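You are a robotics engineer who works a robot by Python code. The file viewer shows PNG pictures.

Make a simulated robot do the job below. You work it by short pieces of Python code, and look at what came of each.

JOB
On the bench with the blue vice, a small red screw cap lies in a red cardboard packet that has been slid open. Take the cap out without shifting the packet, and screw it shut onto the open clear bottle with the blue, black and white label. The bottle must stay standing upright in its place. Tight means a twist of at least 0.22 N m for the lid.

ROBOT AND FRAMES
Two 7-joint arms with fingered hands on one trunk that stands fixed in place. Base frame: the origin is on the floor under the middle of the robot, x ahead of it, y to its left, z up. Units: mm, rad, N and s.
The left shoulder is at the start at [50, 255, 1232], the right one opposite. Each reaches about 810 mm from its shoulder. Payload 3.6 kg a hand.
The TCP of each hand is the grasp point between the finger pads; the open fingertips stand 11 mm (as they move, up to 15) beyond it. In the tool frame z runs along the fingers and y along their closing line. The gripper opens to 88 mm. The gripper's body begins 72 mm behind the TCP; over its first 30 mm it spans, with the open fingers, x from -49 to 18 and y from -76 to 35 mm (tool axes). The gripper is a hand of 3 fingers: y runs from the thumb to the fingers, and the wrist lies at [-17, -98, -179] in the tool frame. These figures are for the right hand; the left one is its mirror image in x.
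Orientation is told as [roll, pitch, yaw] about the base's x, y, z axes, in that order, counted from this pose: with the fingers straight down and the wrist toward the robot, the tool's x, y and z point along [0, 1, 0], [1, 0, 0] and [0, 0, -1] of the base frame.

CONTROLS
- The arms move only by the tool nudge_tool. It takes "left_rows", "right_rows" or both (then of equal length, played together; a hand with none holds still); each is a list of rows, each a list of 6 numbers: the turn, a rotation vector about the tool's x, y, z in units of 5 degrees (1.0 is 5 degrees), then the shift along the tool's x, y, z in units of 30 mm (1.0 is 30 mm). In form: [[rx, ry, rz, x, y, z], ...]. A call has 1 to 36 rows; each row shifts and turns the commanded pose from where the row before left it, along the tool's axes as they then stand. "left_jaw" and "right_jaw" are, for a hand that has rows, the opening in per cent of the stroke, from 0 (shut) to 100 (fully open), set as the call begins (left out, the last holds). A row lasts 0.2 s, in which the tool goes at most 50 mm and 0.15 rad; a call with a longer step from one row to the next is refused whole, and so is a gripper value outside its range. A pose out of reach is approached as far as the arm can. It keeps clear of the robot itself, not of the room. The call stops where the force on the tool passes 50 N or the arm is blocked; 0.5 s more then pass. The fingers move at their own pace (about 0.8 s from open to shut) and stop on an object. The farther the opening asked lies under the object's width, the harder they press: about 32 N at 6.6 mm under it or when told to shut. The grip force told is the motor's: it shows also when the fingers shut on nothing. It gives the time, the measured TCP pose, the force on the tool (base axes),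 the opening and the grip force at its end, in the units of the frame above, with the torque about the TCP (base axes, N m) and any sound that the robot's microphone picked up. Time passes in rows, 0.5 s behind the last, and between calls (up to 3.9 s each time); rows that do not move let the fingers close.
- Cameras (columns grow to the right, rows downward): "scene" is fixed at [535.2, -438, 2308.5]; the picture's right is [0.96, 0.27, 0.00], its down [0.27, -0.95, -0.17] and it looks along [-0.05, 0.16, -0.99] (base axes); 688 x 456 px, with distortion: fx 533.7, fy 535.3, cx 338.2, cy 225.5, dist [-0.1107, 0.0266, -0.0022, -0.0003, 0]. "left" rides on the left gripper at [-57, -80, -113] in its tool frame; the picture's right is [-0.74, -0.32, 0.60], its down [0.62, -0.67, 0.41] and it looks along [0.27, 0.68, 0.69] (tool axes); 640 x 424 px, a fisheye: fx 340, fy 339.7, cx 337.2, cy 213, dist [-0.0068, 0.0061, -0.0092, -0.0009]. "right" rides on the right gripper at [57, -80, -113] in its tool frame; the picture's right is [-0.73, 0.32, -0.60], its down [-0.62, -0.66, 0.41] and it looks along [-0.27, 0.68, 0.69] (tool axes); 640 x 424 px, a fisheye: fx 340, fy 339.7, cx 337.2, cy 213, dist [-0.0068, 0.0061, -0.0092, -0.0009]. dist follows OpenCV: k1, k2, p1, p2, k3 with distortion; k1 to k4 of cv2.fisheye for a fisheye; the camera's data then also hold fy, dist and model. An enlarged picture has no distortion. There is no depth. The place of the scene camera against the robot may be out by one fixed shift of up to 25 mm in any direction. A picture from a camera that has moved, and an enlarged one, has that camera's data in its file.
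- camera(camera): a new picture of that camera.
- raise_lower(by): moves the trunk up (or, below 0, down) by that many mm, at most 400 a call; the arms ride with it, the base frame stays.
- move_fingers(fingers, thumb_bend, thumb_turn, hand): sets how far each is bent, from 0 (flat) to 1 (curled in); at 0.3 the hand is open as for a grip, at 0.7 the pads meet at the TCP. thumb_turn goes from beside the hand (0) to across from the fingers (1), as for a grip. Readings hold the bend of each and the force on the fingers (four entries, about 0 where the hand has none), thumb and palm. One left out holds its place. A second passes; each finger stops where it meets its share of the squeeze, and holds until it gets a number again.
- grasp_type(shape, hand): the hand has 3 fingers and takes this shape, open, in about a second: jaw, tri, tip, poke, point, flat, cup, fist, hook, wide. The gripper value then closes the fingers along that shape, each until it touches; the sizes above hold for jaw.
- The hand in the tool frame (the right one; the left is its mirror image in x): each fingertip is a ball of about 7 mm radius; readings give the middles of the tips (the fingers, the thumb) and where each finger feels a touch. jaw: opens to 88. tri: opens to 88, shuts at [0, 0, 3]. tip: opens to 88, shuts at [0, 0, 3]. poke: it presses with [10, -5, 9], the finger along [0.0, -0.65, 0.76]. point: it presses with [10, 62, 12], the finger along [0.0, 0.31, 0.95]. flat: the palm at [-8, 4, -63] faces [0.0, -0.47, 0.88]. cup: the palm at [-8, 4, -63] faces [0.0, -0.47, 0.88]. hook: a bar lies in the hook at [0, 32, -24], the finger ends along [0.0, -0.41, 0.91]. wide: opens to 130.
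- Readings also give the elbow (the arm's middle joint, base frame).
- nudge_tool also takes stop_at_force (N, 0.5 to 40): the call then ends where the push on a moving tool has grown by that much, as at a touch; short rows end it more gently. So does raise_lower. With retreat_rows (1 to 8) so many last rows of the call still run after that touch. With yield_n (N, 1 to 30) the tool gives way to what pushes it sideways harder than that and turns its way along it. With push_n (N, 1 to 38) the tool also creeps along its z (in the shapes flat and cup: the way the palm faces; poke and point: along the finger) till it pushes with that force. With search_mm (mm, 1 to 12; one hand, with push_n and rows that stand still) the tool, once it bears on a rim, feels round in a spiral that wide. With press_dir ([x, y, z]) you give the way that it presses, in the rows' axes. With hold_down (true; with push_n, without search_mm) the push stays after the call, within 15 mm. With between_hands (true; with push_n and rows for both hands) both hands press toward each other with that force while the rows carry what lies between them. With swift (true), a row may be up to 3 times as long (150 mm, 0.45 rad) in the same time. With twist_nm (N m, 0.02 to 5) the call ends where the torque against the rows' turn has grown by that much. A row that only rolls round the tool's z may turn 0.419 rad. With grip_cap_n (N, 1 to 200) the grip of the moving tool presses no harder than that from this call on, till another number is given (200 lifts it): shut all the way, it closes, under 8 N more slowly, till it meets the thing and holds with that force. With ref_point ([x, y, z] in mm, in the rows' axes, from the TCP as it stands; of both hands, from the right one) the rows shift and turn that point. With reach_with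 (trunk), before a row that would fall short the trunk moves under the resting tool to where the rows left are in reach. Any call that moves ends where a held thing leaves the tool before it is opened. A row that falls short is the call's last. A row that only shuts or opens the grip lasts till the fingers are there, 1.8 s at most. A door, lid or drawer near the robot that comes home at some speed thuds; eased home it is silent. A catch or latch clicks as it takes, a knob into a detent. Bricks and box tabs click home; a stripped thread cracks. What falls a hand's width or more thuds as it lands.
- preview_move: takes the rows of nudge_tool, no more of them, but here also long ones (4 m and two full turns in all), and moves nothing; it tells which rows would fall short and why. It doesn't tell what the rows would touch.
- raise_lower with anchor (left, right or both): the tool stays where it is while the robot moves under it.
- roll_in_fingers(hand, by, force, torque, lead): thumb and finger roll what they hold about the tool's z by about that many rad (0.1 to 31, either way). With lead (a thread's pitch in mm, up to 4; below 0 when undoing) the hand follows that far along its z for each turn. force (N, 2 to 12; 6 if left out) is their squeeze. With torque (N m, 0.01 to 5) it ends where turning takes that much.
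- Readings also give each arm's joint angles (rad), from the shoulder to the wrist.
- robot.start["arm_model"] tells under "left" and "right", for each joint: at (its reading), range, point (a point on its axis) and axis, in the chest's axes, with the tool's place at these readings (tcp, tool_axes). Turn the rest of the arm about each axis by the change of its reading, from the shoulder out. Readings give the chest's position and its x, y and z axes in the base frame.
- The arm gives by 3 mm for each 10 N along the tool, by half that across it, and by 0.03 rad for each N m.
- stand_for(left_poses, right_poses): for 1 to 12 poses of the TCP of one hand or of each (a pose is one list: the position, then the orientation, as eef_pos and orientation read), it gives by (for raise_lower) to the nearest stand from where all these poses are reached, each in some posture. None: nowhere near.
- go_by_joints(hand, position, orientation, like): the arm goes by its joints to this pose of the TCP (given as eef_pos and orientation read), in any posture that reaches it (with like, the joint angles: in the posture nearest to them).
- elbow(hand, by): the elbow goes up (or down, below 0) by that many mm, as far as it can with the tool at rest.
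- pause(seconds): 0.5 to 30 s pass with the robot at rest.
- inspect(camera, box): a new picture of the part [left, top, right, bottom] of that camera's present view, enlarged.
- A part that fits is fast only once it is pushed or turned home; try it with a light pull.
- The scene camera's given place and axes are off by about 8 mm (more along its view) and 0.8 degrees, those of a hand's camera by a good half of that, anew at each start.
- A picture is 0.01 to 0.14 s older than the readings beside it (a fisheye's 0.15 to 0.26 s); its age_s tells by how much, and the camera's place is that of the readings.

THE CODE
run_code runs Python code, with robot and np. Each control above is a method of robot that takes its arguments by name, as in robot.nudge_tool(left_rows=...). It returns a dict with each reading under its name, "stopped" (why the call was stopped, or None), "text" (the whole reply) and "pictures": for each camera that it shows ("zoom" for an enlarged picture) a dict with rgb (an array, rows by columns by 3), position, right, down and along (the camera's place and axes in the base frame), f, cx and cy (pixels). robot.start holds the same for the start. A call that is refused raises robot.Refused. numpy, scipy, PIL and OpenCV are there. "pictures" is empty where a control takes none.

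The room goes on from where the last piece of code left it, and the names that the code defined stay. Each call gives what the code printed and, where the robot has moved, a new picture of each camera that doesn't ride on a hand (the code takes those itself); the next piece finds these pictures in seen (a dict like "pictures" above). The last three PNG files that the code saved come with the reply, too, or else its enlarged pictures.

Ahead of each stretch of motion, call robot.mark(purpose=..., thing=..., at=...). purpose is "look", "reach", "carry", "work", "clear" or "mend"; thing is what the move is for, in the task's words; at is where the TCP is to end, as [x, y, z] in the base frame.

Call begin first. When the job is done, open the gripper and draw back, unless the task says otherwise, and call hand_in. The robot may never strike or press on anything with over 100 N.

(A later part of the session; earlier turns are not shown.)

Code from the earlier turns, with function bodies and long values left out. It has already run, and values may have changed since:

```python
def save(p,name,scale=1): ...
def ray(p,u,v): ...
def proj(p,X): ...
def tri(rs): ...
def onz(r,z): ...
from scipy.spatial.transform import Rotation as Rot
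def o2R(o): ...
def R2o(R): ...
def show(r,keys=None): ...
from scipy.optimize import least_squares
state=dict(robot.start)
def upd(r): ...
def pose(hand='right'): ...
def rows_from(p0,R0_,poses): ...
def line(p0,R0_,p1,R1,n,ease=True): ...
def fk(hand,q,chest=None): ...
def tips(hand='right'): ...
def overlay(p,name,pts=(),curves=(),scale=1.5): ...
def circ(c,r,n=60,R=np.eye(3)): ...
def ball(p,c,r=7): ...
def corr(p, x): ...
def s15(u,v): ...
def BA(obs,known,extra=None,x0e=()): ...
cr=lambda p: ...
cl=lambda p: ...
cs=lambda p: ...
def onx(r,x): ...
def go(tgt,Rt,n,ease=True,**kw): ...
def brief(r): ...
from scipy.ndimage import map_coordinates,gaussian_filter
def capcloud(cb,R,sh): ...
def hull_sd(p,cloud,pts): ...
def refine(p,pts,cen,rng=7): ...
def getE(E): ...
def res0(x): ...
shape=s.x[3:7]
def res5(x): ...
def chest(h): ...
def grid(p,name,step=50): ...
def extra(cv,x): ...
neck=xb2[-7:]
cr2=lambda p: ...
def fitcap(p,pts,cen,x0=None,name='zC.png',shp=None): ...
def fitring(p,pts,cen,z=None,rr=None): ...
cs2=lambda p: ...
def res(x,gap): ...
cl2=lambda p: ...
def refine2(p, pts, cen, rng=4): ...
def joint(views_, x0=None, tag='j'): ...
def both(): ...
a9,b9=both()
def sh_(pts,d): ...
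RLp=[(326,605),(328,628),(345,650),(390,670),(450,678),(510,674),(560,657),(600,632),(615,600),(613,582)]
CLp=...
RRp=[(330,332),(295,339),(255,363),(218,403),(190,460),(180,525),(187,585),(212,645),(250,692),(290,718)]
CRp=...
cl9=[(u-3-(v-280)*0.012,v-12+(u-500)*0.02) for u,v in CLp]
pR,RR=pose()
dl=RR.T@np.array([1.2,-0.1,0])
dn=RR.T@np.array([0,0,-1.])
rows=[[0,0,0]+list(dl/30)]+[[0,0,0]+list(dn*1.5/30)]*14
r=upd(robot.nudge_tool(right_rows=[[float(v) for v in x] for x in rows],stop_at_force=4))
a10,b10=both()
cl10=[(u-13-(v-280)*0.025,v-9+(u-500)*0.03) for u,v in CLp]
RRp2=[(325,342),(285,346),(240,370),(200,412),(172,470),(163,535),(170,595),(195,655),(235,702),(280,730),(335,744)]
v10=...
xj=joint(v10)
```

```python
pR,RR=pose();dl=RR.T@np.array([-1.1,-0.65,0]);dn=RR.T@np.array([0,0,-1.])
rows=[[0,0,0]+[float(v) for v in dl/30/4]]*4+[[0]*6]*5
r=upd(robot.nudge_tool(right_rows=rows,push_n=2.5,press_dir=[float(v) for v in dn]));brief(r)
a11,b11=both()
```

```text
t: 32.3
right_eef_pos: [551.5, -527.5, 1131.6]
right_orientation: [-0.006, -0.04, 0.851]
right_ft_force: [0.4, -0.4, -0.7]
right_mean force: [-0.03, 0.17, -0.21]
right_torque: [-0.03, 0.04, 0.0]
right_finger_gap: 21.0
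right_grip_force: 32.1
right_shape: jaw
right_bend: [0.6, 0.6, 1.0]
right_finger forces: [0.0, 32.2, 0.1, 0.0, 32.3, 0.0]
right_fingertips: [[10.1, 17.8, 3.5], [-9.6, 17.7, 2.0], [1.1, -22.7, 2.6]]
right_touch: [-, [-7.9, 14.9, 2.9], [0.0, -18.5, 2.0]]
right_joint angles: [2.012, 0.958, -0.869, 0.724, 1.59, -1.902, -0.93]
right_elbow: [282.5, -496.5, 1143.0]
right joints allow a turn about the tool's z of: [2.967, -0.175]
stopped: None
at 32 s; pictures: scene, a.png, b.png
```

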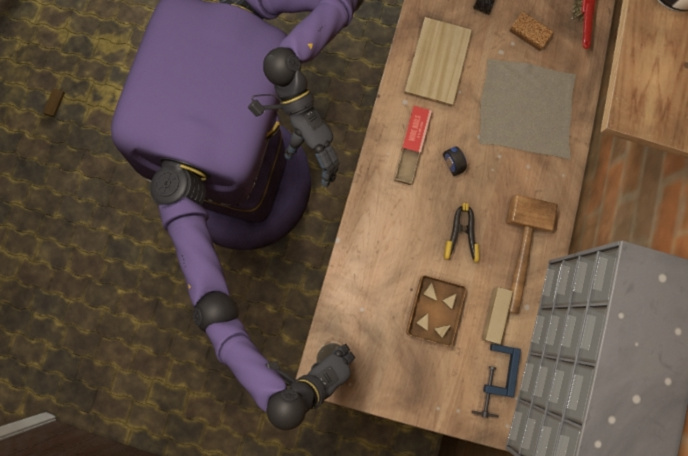

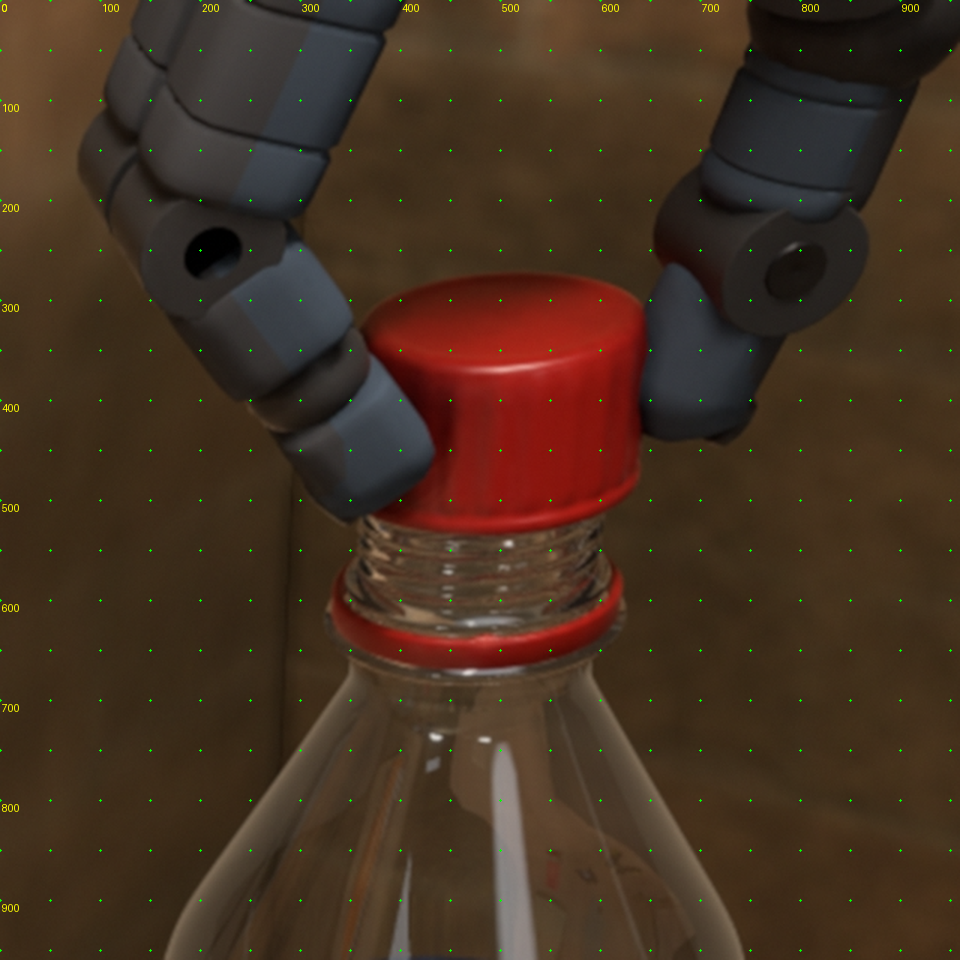

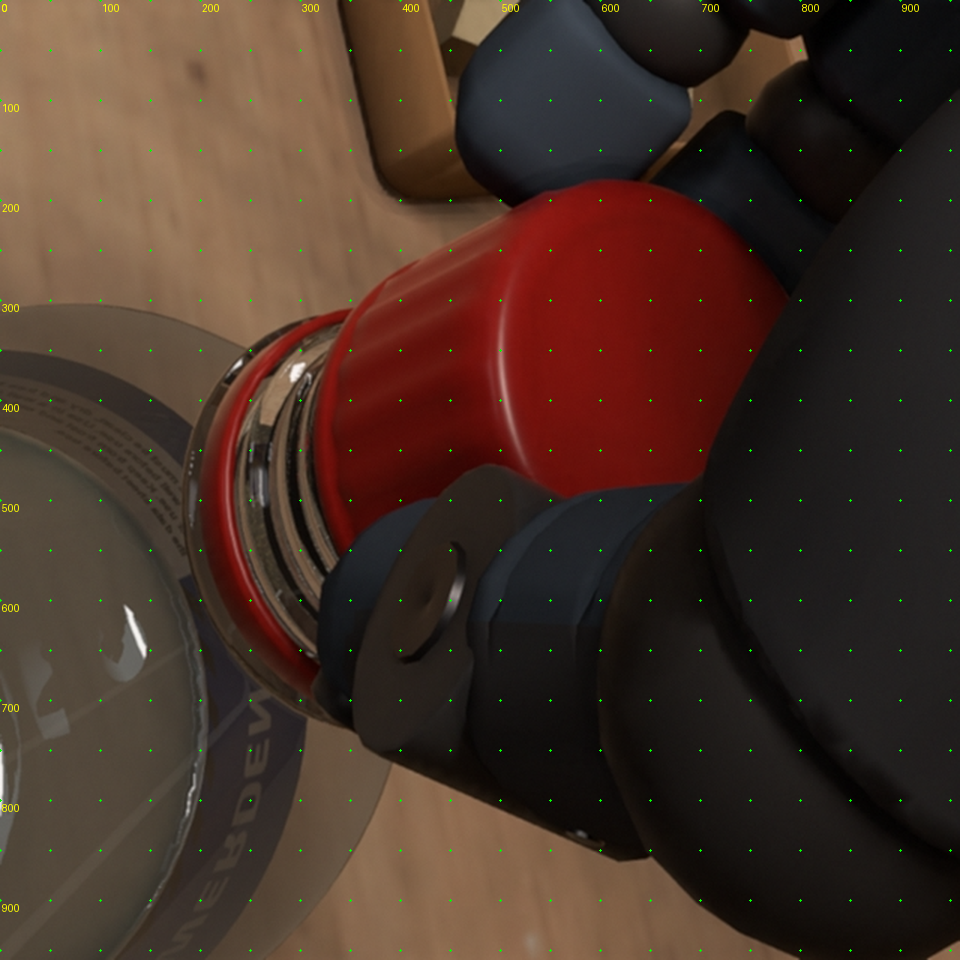

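```python
pR,RR=pose();dn=RR.T@np.array([0,0,-1.])
rows=[[0,0,0]+[float(v) for v in dn*2/30]]*10
r=upd(robot.nudge_tool(right_rows=rows,stop_at_force=4));brief(r)
a12,b12=both()
zLb=robot.inspect(camera='left',box=[420,120,560,280])['pictures']['zoom'];save(zLb,'bottle0.png',1.3)
```

```text
t: 34.3
right_eef_pos: [552.8, -529.1, 1122.5]
right_orientation: [-0.006, -0.039, 0.851]
right_ft_force: [-0.9, 0.3, 2.9]
right_torque: [-0.06, 0.03, -0.02]
right_finger_gap: 21.0
right_grip_force: 32.1
right_shape: jaw
right_bend: [0.6, 0.6, 1.0]
right_finger forces: [0.1, 32.8, 0.0, 0.0, 33.2, 0.0]
right_fingertips: [[10.1, 17.8, 3.5], [-9.6, 17.7, 2.0], [1.1, -22.7, 2.6]]
right_touch: [-, [-8.7, 14.3, 3.2], [-0.5, -18.4, 2.5]]
right_joint angles: [1.97, 0.981, -0.855, 0.771, 1.606, -1.887, -0.916]
right_elbow: [284.9, -503.3, 1135.0]
right joints allow a turn about the tool's z of: [2.967, -0.175]
stopped in row 7 (right hand): the force on the tool changed by as much as was asked; the commanded pose now lies on the row's line, as far along as the tool got
stopped: stopped in row 7 (right hand): the force on the tool changed by as much as was asked; the commanded pose now lies on the row's line, as far along as the tool got
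at 34 s; pictures: scene, a.png, b.png, bottle0.png
```

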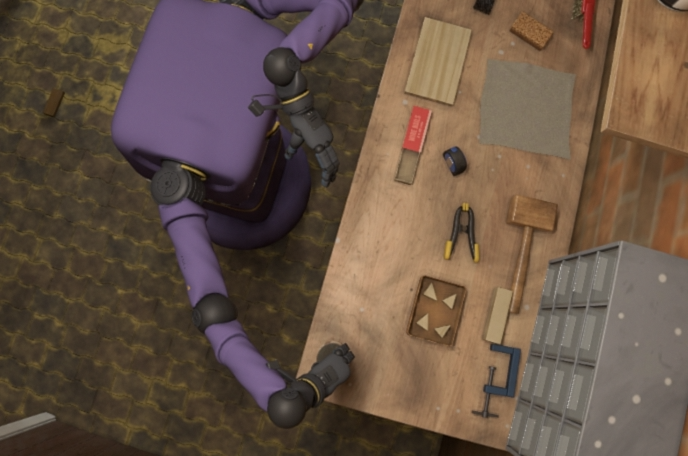

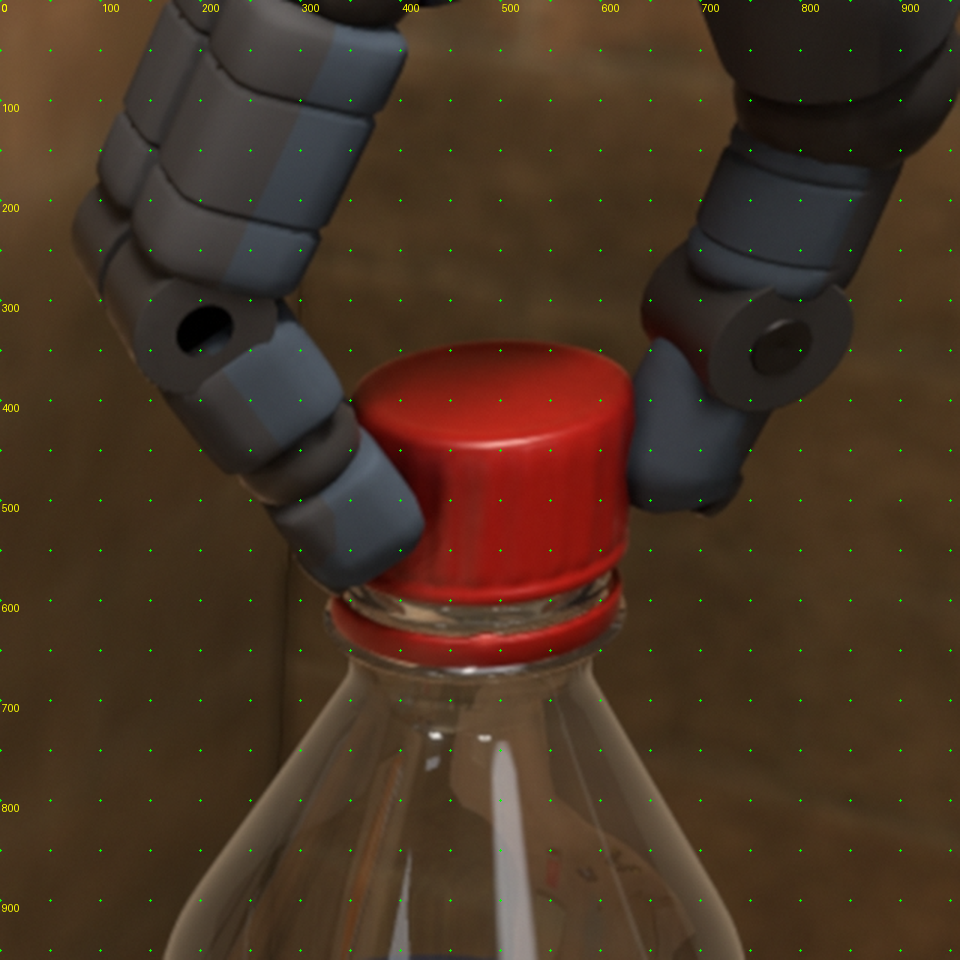

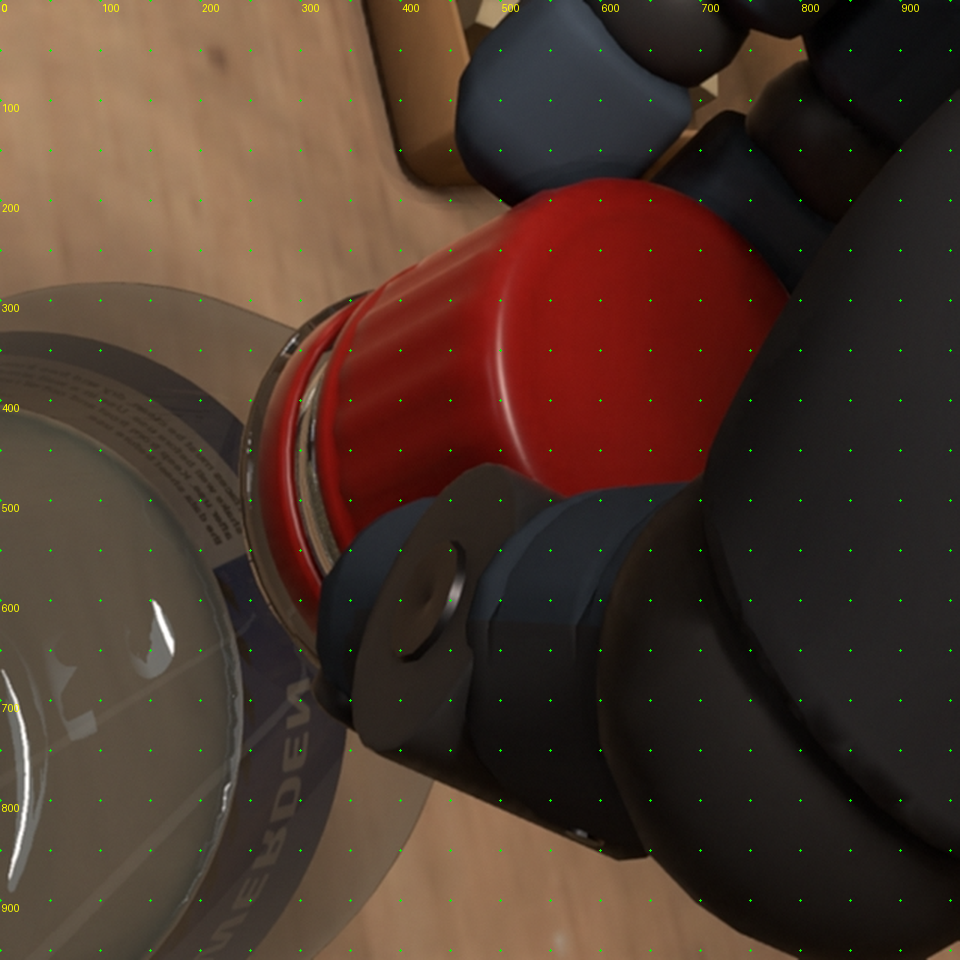

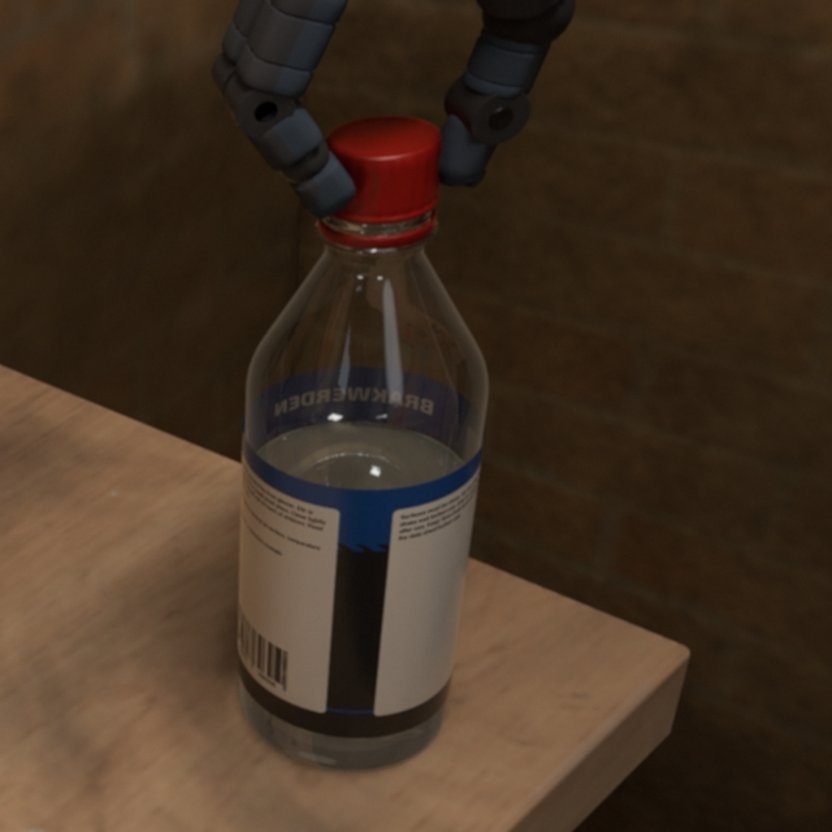

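```python
robot.mark(purpose='work',thing='red screw cap',at=[556,-530,1121])
pR,RR=pose();dn=RR.T@np.array([0,0,-1.]);dn=np.array([float(v) for v in dn])
ref=[-4.3,-1.6,0.0]
steps=[3,5.5]+[7]*20+[5.5,4,2];print(sum(steps))
rows=[[float(v) for v in dn*a/5]+[0,0,0] for a in steps]
# preview with the same path written out about the TCP
ps=[];c0=pR+RR@np.array(ref);tot=0
for a in steps:
    tot+=a;Q=Rot.from_rotvec([0,0,-np.radians(tot)]).as_matrix();ps.append((c0+Q@(pR-c0),Q@RR))
pv=robot.preview_move(right_rows=rows_from(pR,RR,ps));print(pv['text'])
if 'every row is in reach' in pv['text']:
    r=upd(robot.nudge_tool(right_rows=rows,ref_point=ref,push_n=6,press_dir=[float(v) for v in dn],twist_nm=0.2));brief(r)
    a13,b13=both()
    zLb1=robot.inspect(camera='left',box=[420,120,560,280])['pictures']['zoom'];save(zLb1,'bottle1.png',1.3)
```

```text
160.0
every row is in reach
right fingertips at the last pose, as now bent (base frame): [[561.0, -556.0, 1121.0], [542.0, -549.0, 1121.0], [567.0, -516.0, 1121.0]]
t: 39.6
right_eef_pos: [556.8, -533.9, 1122.2]
right_orientation: [-0.006, -0.042, -1.939]
right_ft_force: [-1.8, -1.2, 4.7]
right_torque: [0.03, 0.01, 0.02]
right_finger_gap: 21.0
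right_grip_force: 31.6
right_shape: jaw
right_bend: [0.6, 0.6, 1.0]
right_finger forces: [0.1, 34.4, 0.0, 0.0, 33.5, 0.0]
right_fingertips: [[10.1, 17.8, 3.5], [-9.6, 17.7, 2.0], [-0.3, -21.8, 1.0]]
right_touch: [-, [-9.1, 15.1, 3.2], [-0.4, -17.4, 1.9]]
right_joint angles: [2.487, 0.723, -2.215, 0.988, 1.4, -2.035, 1.854]
right_elbow: [297.6, -443.1, 1231.9]
right joints allow a turn about the tool's z of: [0.175, -2.793]
stopped: None
at 40 s; pictures: scene, a.png, b.png, bottle1.png
```

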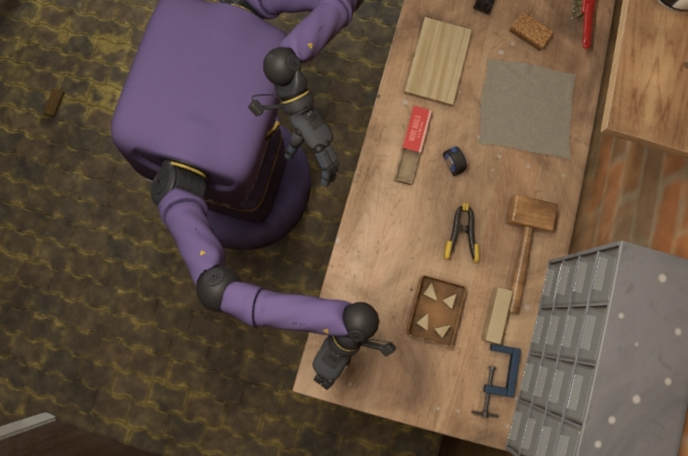

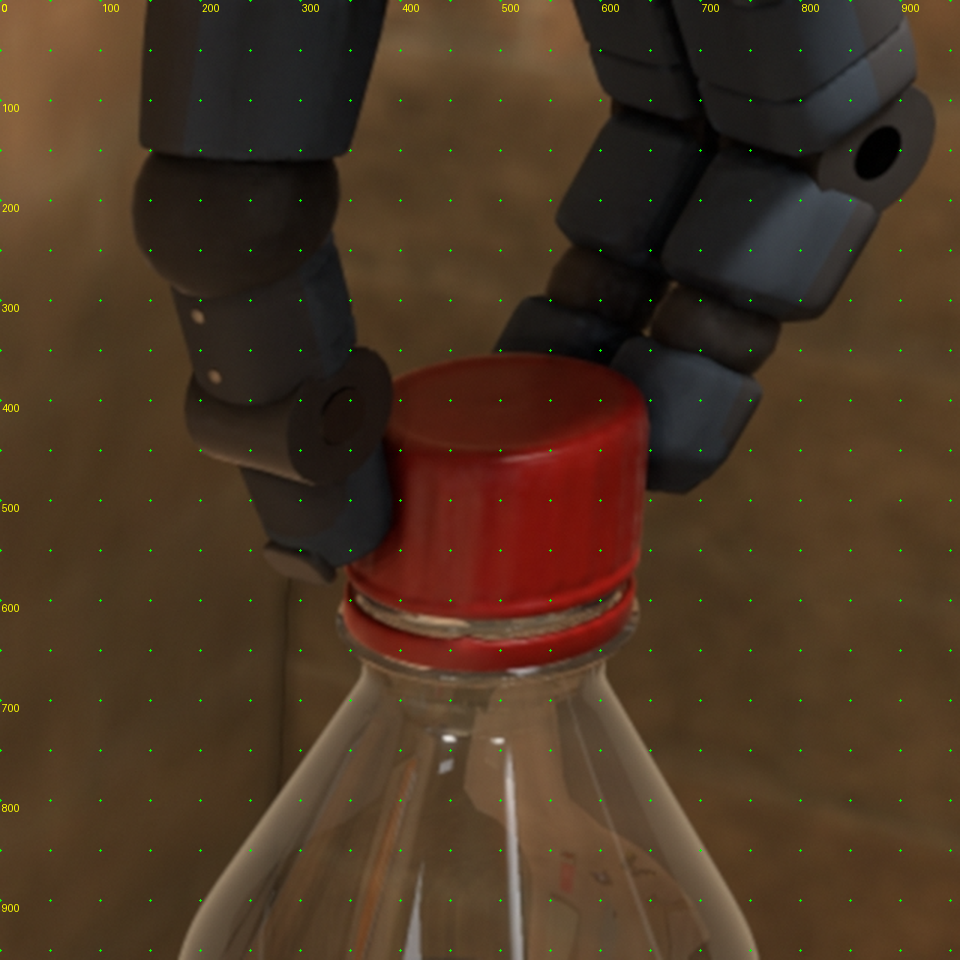

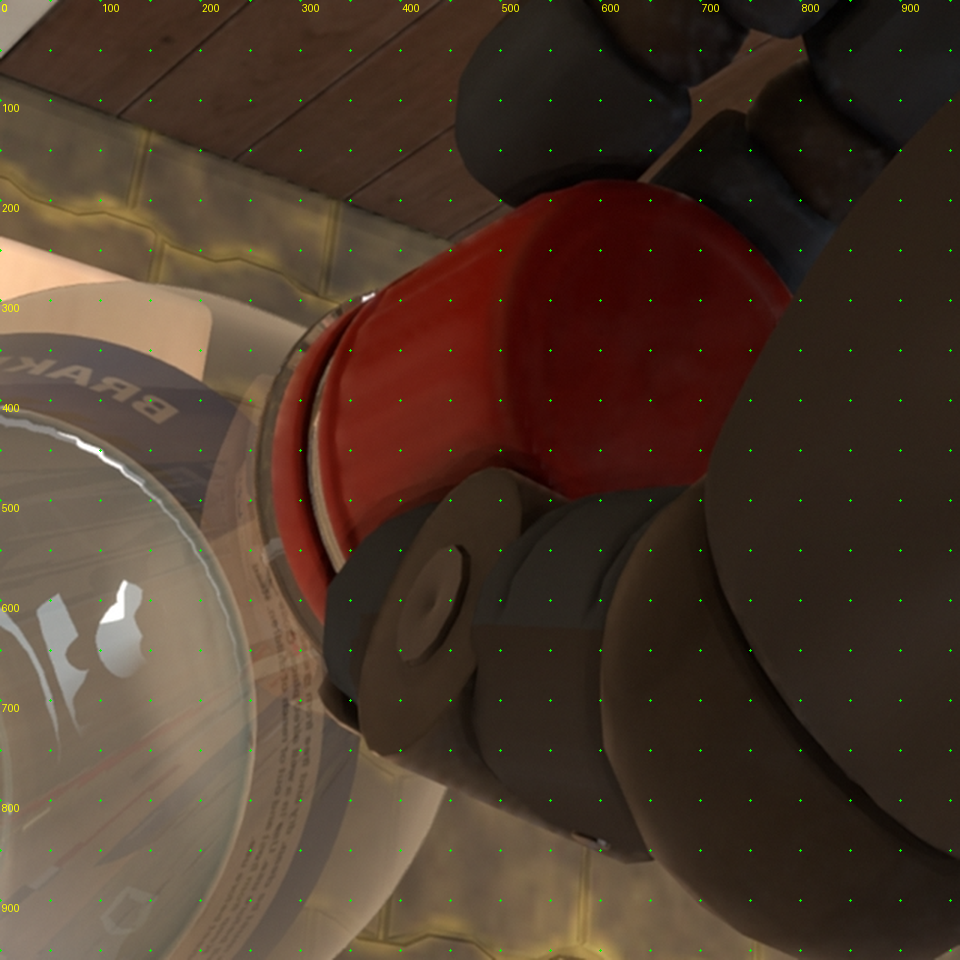

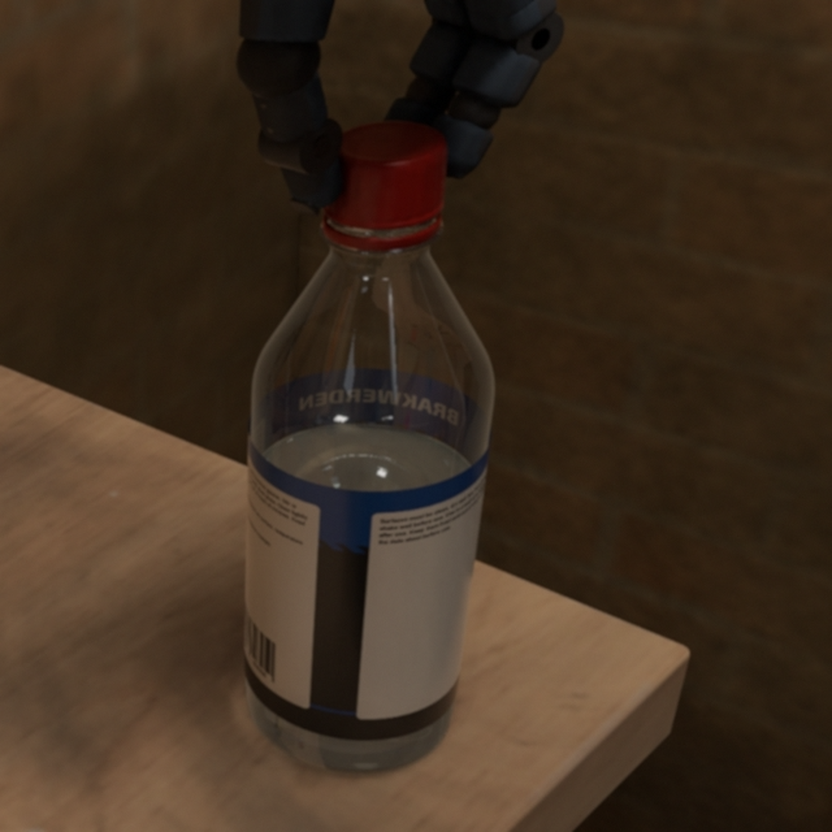

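```python
CRp2=[(612,180),(660,186),(710,210),(755,250),(785,292),(570,188),(500,220),(450,247),(392,282)]
pR,RR=pose()
# shift of the cap's outline in the hand camera between the two ends of the stroke
e0=refine2(b12,CRp2[:6],(560,420));e1=refine2(b13,CRp2[:6],(560,420));print((e1-e0).round(1).tolist())
def ringL(a,d=(0,0)):
    pts=refine2(a,sh_([(331,605),(333,620),(350,640),(395,659),(455,667),(515,663),(565,646),(605,621),(620,592)],d),(476+d[0],600+d[1]),4)
    return pts
r12=ringL(a12);r13=ringL(a13,(13,2))
def fitL(a,pts):
    q=cl2(a)
    def res(x):
        ring=np.r_[circ([x[0],x[1],neck[2]-3],17.15,120),circ([x[0],x[1],neck[2]+1],17.15,120)]
        return hull_sd(q,ring,pts)
    s=least_squares(res,neck[:2]);return s.x,s.cost
print(fitL(a12,r12),fitL(a13,r13))
print(a12['position'],a13['position'],a12['along'],a13['along'])
def bottle_turn(zp,name=None):
    # column of the two white fields' inner edges at mid label, against the bottle's outline
    im=np.asarray(zp['rgb']).astype(float).mean(2);row=im[455:470].mean(0);g=np.gradient(gaussian_filter(row,1))
    i1=200+np.argmin(g[200:300]);i2=i1+np.argmax(g[i1:i1+70]);return i1,i2
print(bottle_turn(zLb),bottle_turn(zLb1))
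```

```text
[[-0.3, 1.6], [-0.3, 0.6], [0.1, -0.1], [0.3, -0.3], [1.4, -0.8], [-0.1, 1.3]]
(array([ 558.643, -537.944]), np.float64(3.39490277347772)) (array([ 557.513, -538.329]), np.float64(4.744279503727951))
[ 301.  -121.1 1350.4] [ 300.9 -120.7 1350.6] [ 0.74  -0.375 -0.559] [ 0.74  -0.375 -0.558]
(np.int64(256), np.int64(295)) (np.int64(242), np.int64(280))
at 40 s; pictures: none, as the robot has not moved
```

```python
robot.mark(purpose='reach',thing='red screw cap',at=[554,-532,1121])
pR,RR=pose();c0=pR+RR@np.array([-4.3,-1.6,0.0]);print(c0)
y0=state['right_orientation'][2];tilt0=np.array(state['right_orientation'][:2])
n=21;ps=[]
for i in range(1,n+1):
    t=i/n;t=0.85*t+0.15*(0.5-0.5*np.cos(np.pi*t));k=min(1,t*3)
    R=o2R([tilt0[0]*(1-k),tilt0[1]*(1-k),y0+(0.85-y0)*t]);cb=np.array([-4.3,-1.6,0])*(1-k)+np.array([0,-1.2,0])*k
    ps.append((c0+[0,0,0.8*k]-R@cb,R))
rows=[[0]*6]*2+rows_from(pR,RR,ps)
print(max(np.linalg.norm(x[:3])*5 for x in rows))
pv=robot.preview_move(right_rows=rows);print(pv['text'])
if 'every row is in reach' in pv['text']:
    r=upd(robot.nudge_tool(right_rows=rows,right_jaw=52));brief(r)
    a14,b14=both()
    zLb2=robot.inspect(camera='left',box=[420,120,560,280])['pictures']['zoom'];save(zLb2,'bottle1.png',1.3);print(bottle_turn(zLb2))
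```

```text
[ 553.364 -530.86  1122.159]
8.259268543471608
every row is in reach
right fingertips at the last pose, as now bent (base frame): [[560.0, -512.0, 1117.0], [575.0, -525.0, 1117.0], [541.0, -548.0, 1118.0]]
t: 46.0
right_eef_pos: [555.5, -529.8, 1120.1]
right_orientation: [0.0, -0.002, 0.85]
right_ft_force: [-1.0, 0.1, -0.7]
right_torque: [0.02, 0.02, 0.03]
right_finger_gap: 46.2
right_grip_force: 0.1
right_shape: jaw
right_bend: [0.49, 0.49, 1.0]
right_finger forces: [0.0, 0.0, 0.1, 0.0, 0.0, 0.0]
right_fingertips: [[9.9, 30.1, 4.5], [-10.5, 29.8, 4.1], [0.4, -30.8, 3.5]]
right_joint angles: [2.313, 1.004, -1.684, 0.71, 2.087, -1.703, -1.002]
right_elbow: [260.8, -502.1, 1180.0]
right joints allow a turn about the tool's z of: [2.967, -0.175]
stopped: None
(np.int64(243), np.int64(281))
at 46 s; pictures: scene, a.png, b.png, bottle1.png
```

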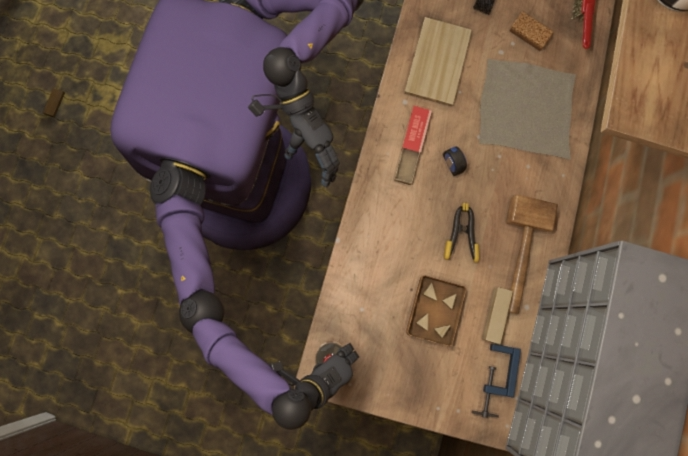

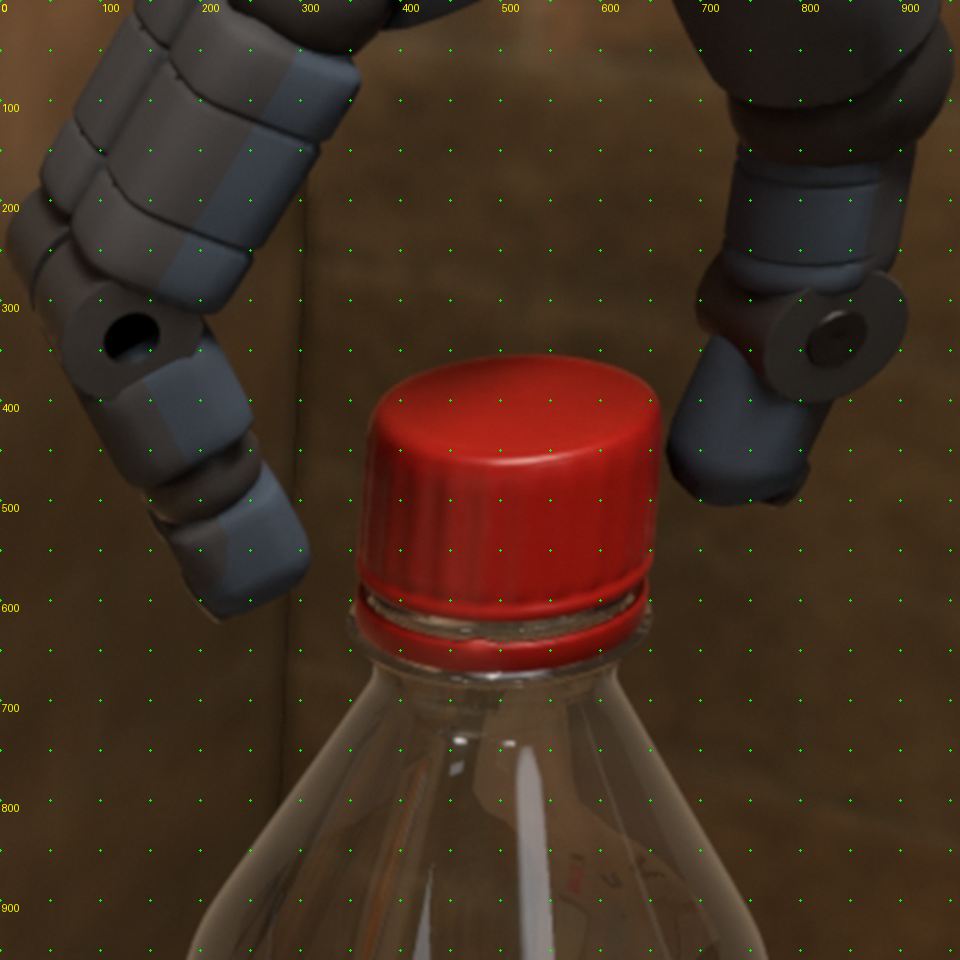

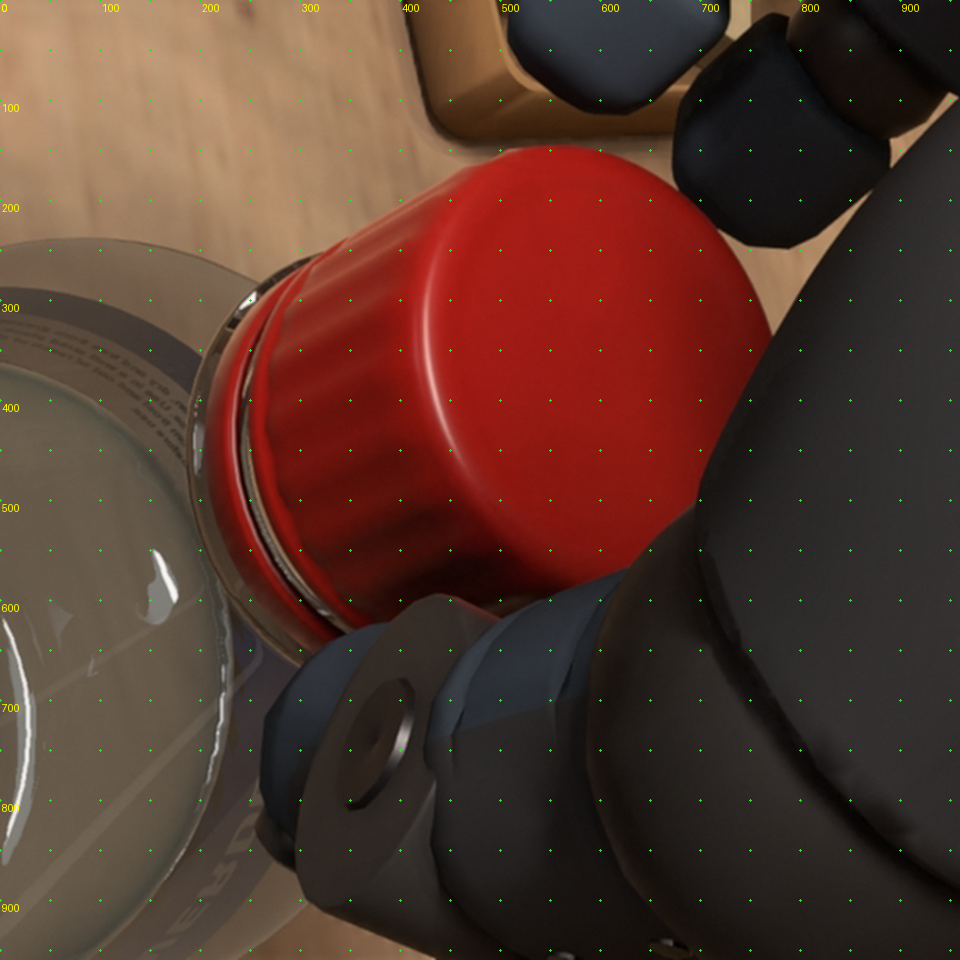

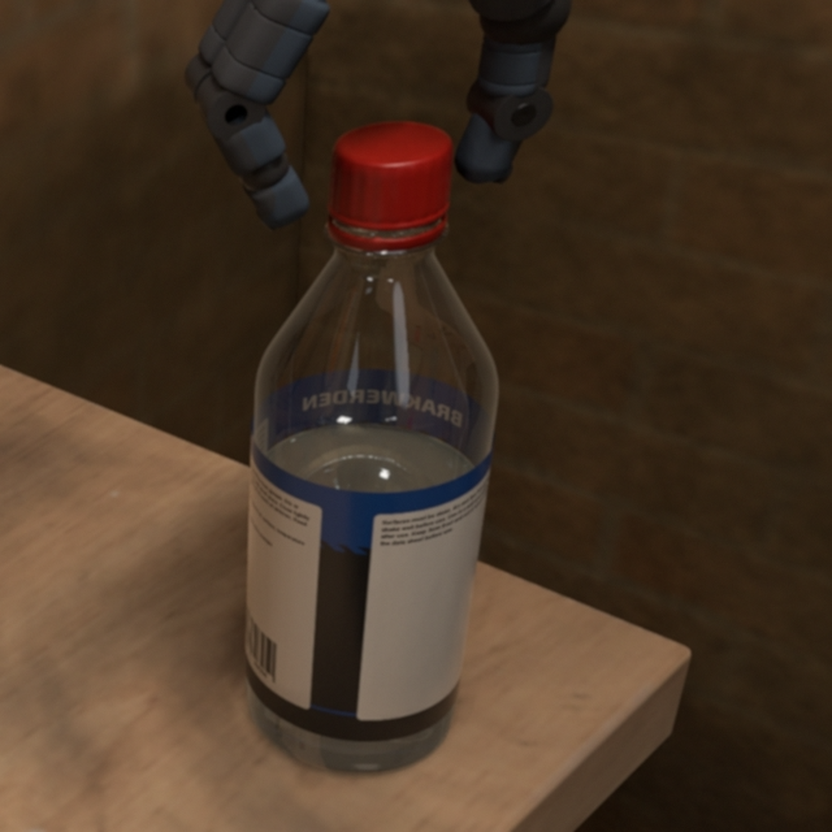

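```python
def capfit_level(b,cp,z_prior,sdz=0.7):
    q=cr2(b);pR,RR=pose()
    def res(x):
        cloud=capcloud(pR+RR@x[:3],np.eye(3),shape*1.009);k_=q['f']/140
        return np.r_[hull_sd(q,cloud,cp)/k_/0.12,(x[2]-z_prior)/sdz]
    s=least_squares(res,[0,-3,16],loss='soft_l1');return s.x,pR+RR@s.x,s.cost
cp14=refine2(b14,[(560,146),(610,154),(670,184),(720,230),(755,290),(771,335),(510,149),(440,187),(390,217),(600,578),(560,586)],(540,380))
cp12=refine2(b12,sh_(CRp[:9],(0,-2)),(560,420))
for zp in (15,17,19): print(zp,capfit_level(b14,cp14,zp,0.2))
print('free',capfit_level(b14,cp14,16,5))
r14=ringL(a14,(25,4));print(fitL(a14,r14),a14['position'])
# the same fit on the held cap of the first stroke, as a reference
def capfit_tool(b,cp,pR,RR,z_prior,sdz):
    q=cr2(b)
    def res(x):
        cloud=capcloud(pR+RR@x[:3],np.eye(3),shape*1.009);k_=q['f']/140
        return np.r_[hull_sd(q,cloud,cp)/k_/0.12,(x[2]-z_prior)/sdz]
    s=least_squares(res,[0,-3,16],loss='soft_l1');return s.x,pR+RR@s.x,s.cost
print('held',capfit_tool(b12,cp12,np.array([552.8,-529.1,1122.5]),o2R([-0.006,-0.039,0.851]),16,5))
overlay(cl2(a14),'a.png',pts=list(tips()),curves=[ball(cl2(a14),t,8) for t in tips()])
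```

```text
15 (array([ 2.14 , -5.54 , 15.641]), array([ 550.257, -532.526, 1104.448]), np.float64(55.28828586114644))
17 (array([ 1.392, -4.036, 17.342]), array([ 551.813, -531.888, 1102.75 ]), np.float64(46.202986441889294))
19 (array([ 0.565, -2.348, 19.255]), array([ 553.551, -531.162, 1100.84 ]), np.float64(37.97142174801904))
free (array([-2.538,  3.61 , 26.137]), array([ 559.823, -528.724, 1093.97 ]), np.float64(16.448142710573563))
(array([ 555.82, -538.99]), np.float64(4.859078924419987)) [ 300.8 -121.1 1350.6]
held (array([-1.626, -2.443, 15.7  ]), array([ 552.887, -531.61 , 1106.727]), np.float64(1.5554168994052793))
at 46 s; pictures: a.png
```

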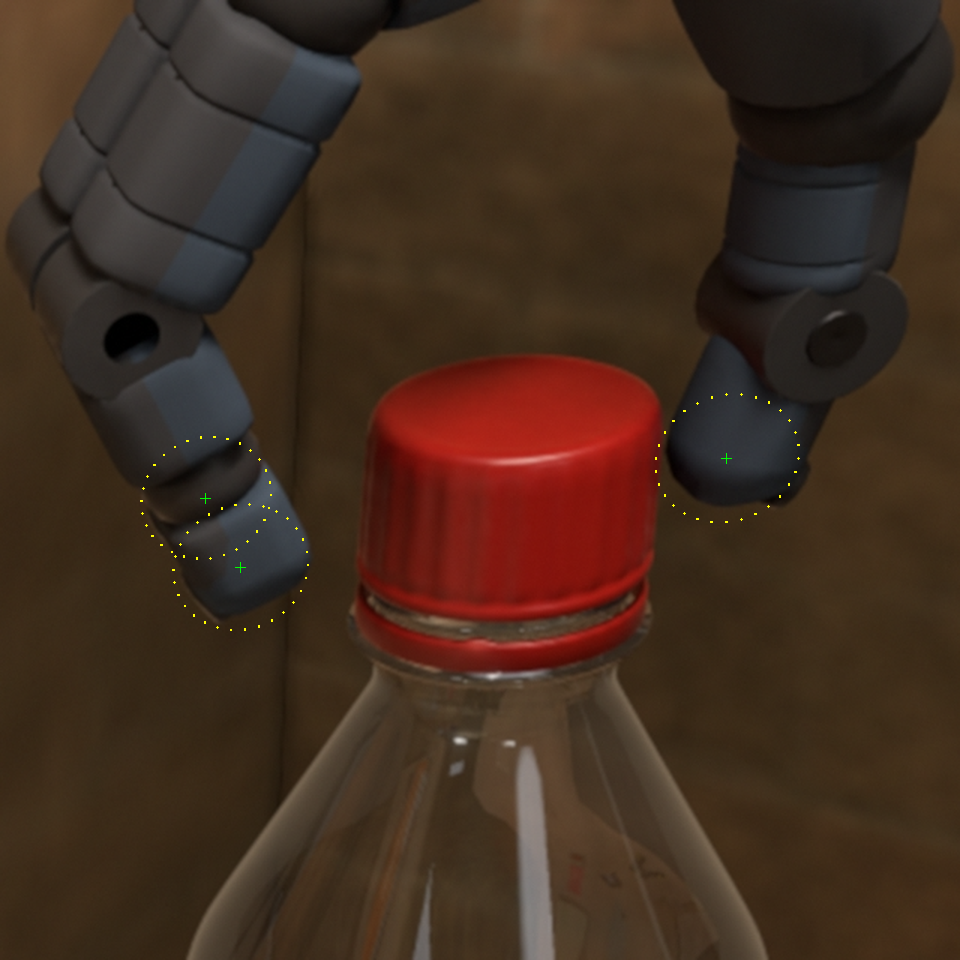

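```python
def capfit_s(b,cp,pR,RR,z):
    q=cr2(b)
    def res(x):
        cloud=capcloud(pR+RR@np.r_[x[:2],z],np.eye(3),shape*x[2]);k_=q['f']/140
        return np.r_[hull_sd(q,cloud,cp)/k_/0.12]
    s=least_squares(res,[0,-3,1.02],loss='soft_l1');return s.x,s.cost
p12=np.array([552.8,-529.1,1122.5]);R12=o2R([-0.006,-0.039,0.851])
print('dn',R12.T@[0,0,-1])
cp12=refine2(b12,sh_(CRp[:9],(0,-2))+[(355,314)],(560,420))
print('held',capfit_s(b12,cp12,p12,R12,19.2))
cp14=refine2(b14,[(560,146),(610,154),(670,184),(720,230),(755,290),(771,335),(510,149),(440,187),(390,217),(330,252)],(540,380))
pR,RR=pose()
for z in (17,17.7,18.5,19.2): print(z,capfit_s(b14,cp14,pR,RR,z))
```

```text
dn [ 0.006 -0.039  0.999]
held (array([-3.295,  0.449,  1.013]), np.float64(2.226885899487664))
17 (array([ 1.491, -5.251,  1.031]), np.float64(2.059860111404299))
17.7 (array([ 1.202, -4.847,  1.037]), np.float64(2.0608640215674408))
18.5 (array([ 0.872, -4.387,  1.043]), np.float64(2.0619981006824912))
19.2 (array([ 0.583, -3.983,  1.049]), np.float64(2.0629790233428436))
at 46 s; pictures: none, as the robot has not moved
```

```python
r=upd(robot.nudge_tool(right_rows=[[0,0,0,0.4/30,-1.9/30,0]]*2));brief(r)
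r=upd(robot.nudge_tool(right_rows=[[0]*6]*10,right_jaw=0));brief(r)
a15,b15=both()
r15=ringL(a15,(25,4));print(fitL(a15,r15),a15['position'])
```

```text
t: 46.7
right_eef_pos: [551.8, -532.3, 1120.1]
right_orientation: [0.0, -0.004, 0.846]
right_ft_force: [0.3, -0.1, -0.5]
right_torque: [-0.01, 0.0, 0.0]
right_finger_gap: 46.2
right_grip_force: 0.1
right_shape: jaw
right_bend: [0.49, 0.49, 1.0]
right_finger forces: [0.0, 0.0, 0.0, 0.0, 0.1, 0.0]
right_fingertips: [[9.9, 30.1, 4.5], [-10.5, 29.8, 4.1], [0.4, -30.8, 3.5]]
right_joint angles: [2.316, 1.018, -1.682, 0.726, 2.082, -1.703, -0.995]
right_elbow: [259.5, -503.6, 1180.0]
right joints allow a turn about the tool's z of: [2.967, -0.175]
stopped: None
t: 49.5
right_eef_pos: [551.4, -532.7, 1119.8]
right_orientation: [0.0, -0.004, 0.846]
right_ft_force: [1.0, 0.1, 0.3]
right_mean force: [0.55, 0.31, 0.02]
right_torque: [0.01, -0.01, 0.01]
right_finger_gap: 22.0
right_grip_force: 31.5
right_shape: jaw
right_bend: [0.6, 0.6, 1.0]
right_finger forces: [15.9, 15.1, 0.0, 0.1, 29.4, 0.1]
right_fingertips: [[9.5, 19.0, 3.5], [-9.9, 19.2, 3.1], [0.3, -21.8, 1.8]]
right_touch: [[7.0, 15.2, 3.6], [-6.9, 14.8, 3.2], [-0.4, -17.2, 1.8]]
right_joint angles: [2.316, 1.019, -1.681, 0.73, 2.082, -1.705, -0.995]
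right_elbow: [255.5, -506.0, 1179.4]
right joints allow a turn about the tool's z of: [2.967, -0.175]
stopped: None
(array([ 555.969, -539.03 ]), np.float64(4.209943938663524)) [ 301.1 -120.9 1350.5]
at 50 s; pictures: scene, a.png, b.png
```

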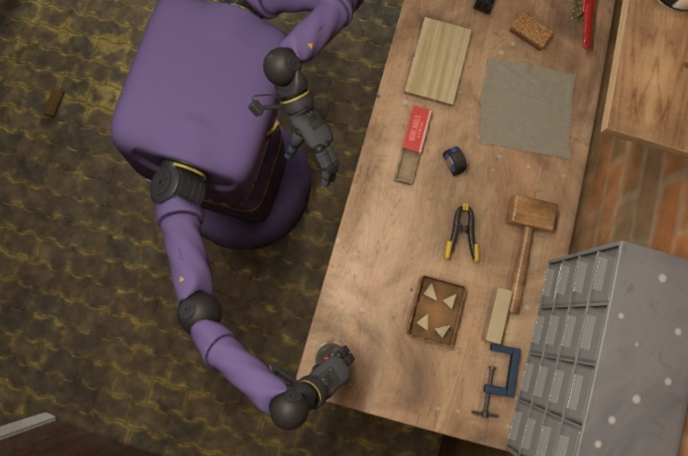

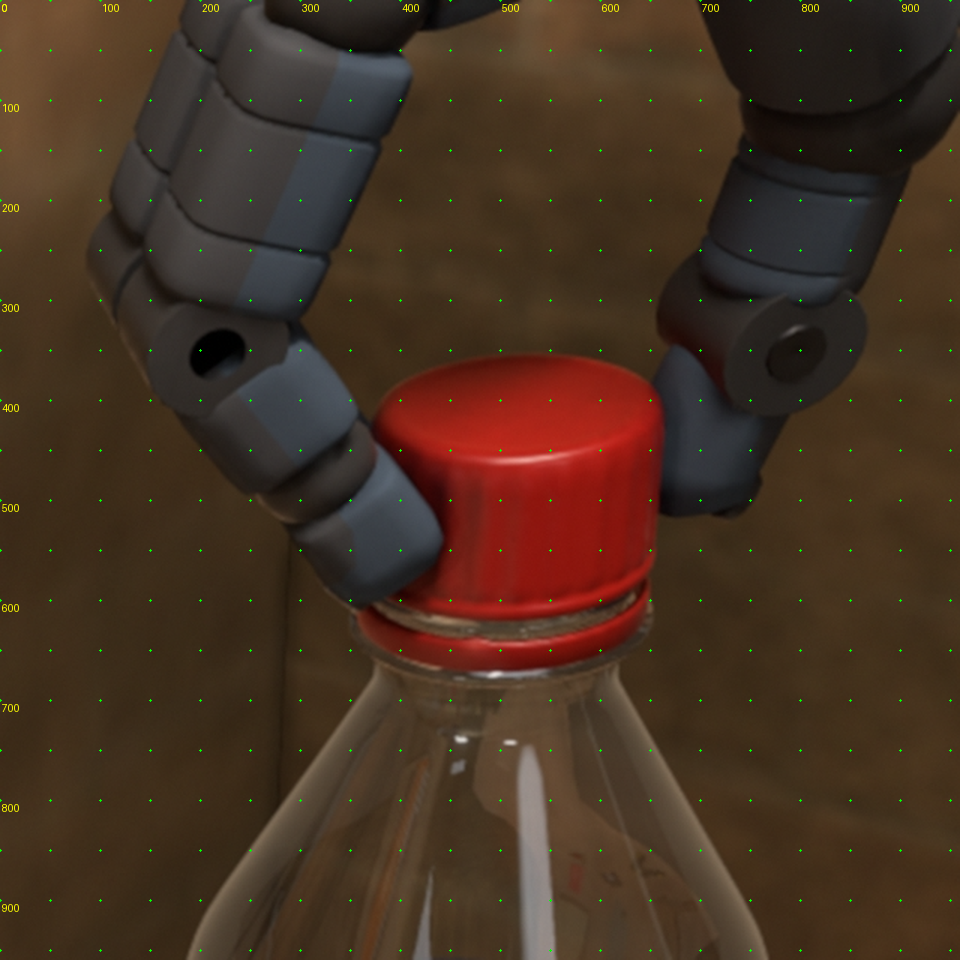

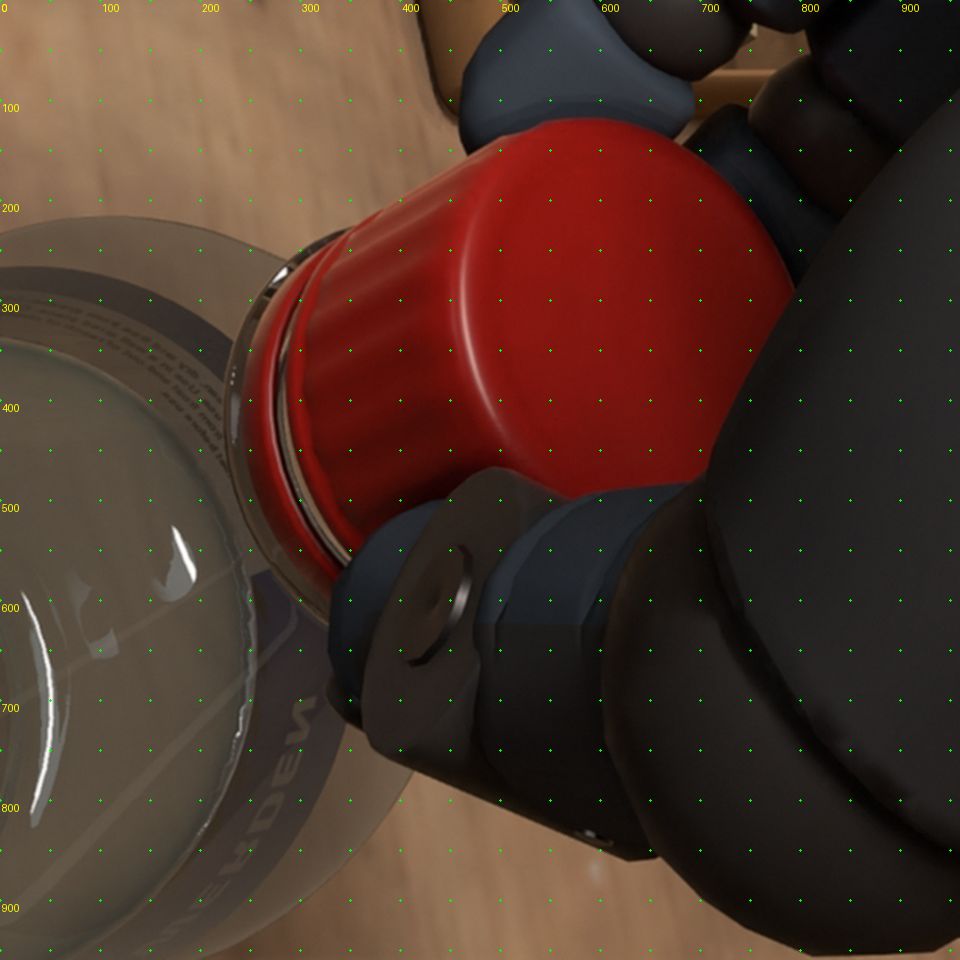

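```python
robot.mark(purpose='work',thing='red screw cap',at=[552,-533,1118])
def stroke(steps,ref,push,twist,pre=0,post=2,shift=(0,0)):
    pR,RR=pose();dn=[0.,0.,1.]
    n=len(steps);rows=[[0]*6]*pre;tot=0
    for a in steps:
        # an optional sideways shift, given in base axes, spread over the rows
        Rk=Rot.from_rotvec([0,0,-np.radians(tot)]).as_matrix()@RR;d=Rk.T@np.r_[shift,0]/n;tot+=a
        rows=rows+[[0,0,a/5,float(d[0]/30),float(d[1]/30),0]]
    rows=rows+[[0]*6]*post
    r=upd(robot.nudge_tool(right_rows=rows,ref_point=ref,push_n=push,twist_nm=twist));brief(r)
    return r
def look(tag=''):
    a,b=both();z=robot.inspect(camera='left',box=[420,120,560,280])['pictures']['zoom'];save(z,'bottle1.png',1.3);print('label',bottle_turn(z));return a,b,z
r=stroke([4,7,7,7,7,7,7,7,5,2],[0.1,-0.5,0],15,0.15,pre=4,post=3)
a16,b16,z16=look()
```

```text
t: 53.2
right_eef_pos: [551.2, -531.4, 1118.6]
right_orientation: [0.002, -0.011, -0.196]
right_ft_force: [0.6, -1.4, 14.8]
right_mean force: [-0.73, -0.81, 14.68]
right_torque: [0.01, 0.0, 0.01]
right_finger_gap: 22.0
right_grip_force: 31.9
right_shape: jaw
right_bend: [0.6, 0.6, 1.0]
right_finger forces: [17.5, 16.5, 0.0, 0.0, 32.1, 0.0]
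right_fingertips: [[9.5, 19.0, 3.5], [-9.9, 19.2, 3.1], [0.3, -21.8, 1.8]]
right_touch: [[7.0, 14.6, 3.0], [-7.2, 15.1, 2.8], [0.2, -16.6, 1.8]]
right_joint angles: [2.424, 1.257, -1.719, 1.407, 1.478, -1.449, 0.321]
right_elbow: [194.8, -539.5, 1155.2]
right joints allow a turn about the tool's z of: [1.92, -1.222]
stopped: None
label (np.int64(237), np.int64(275))
at 53 s; pictures: scene, a.png, b.png, bottle1.png
```

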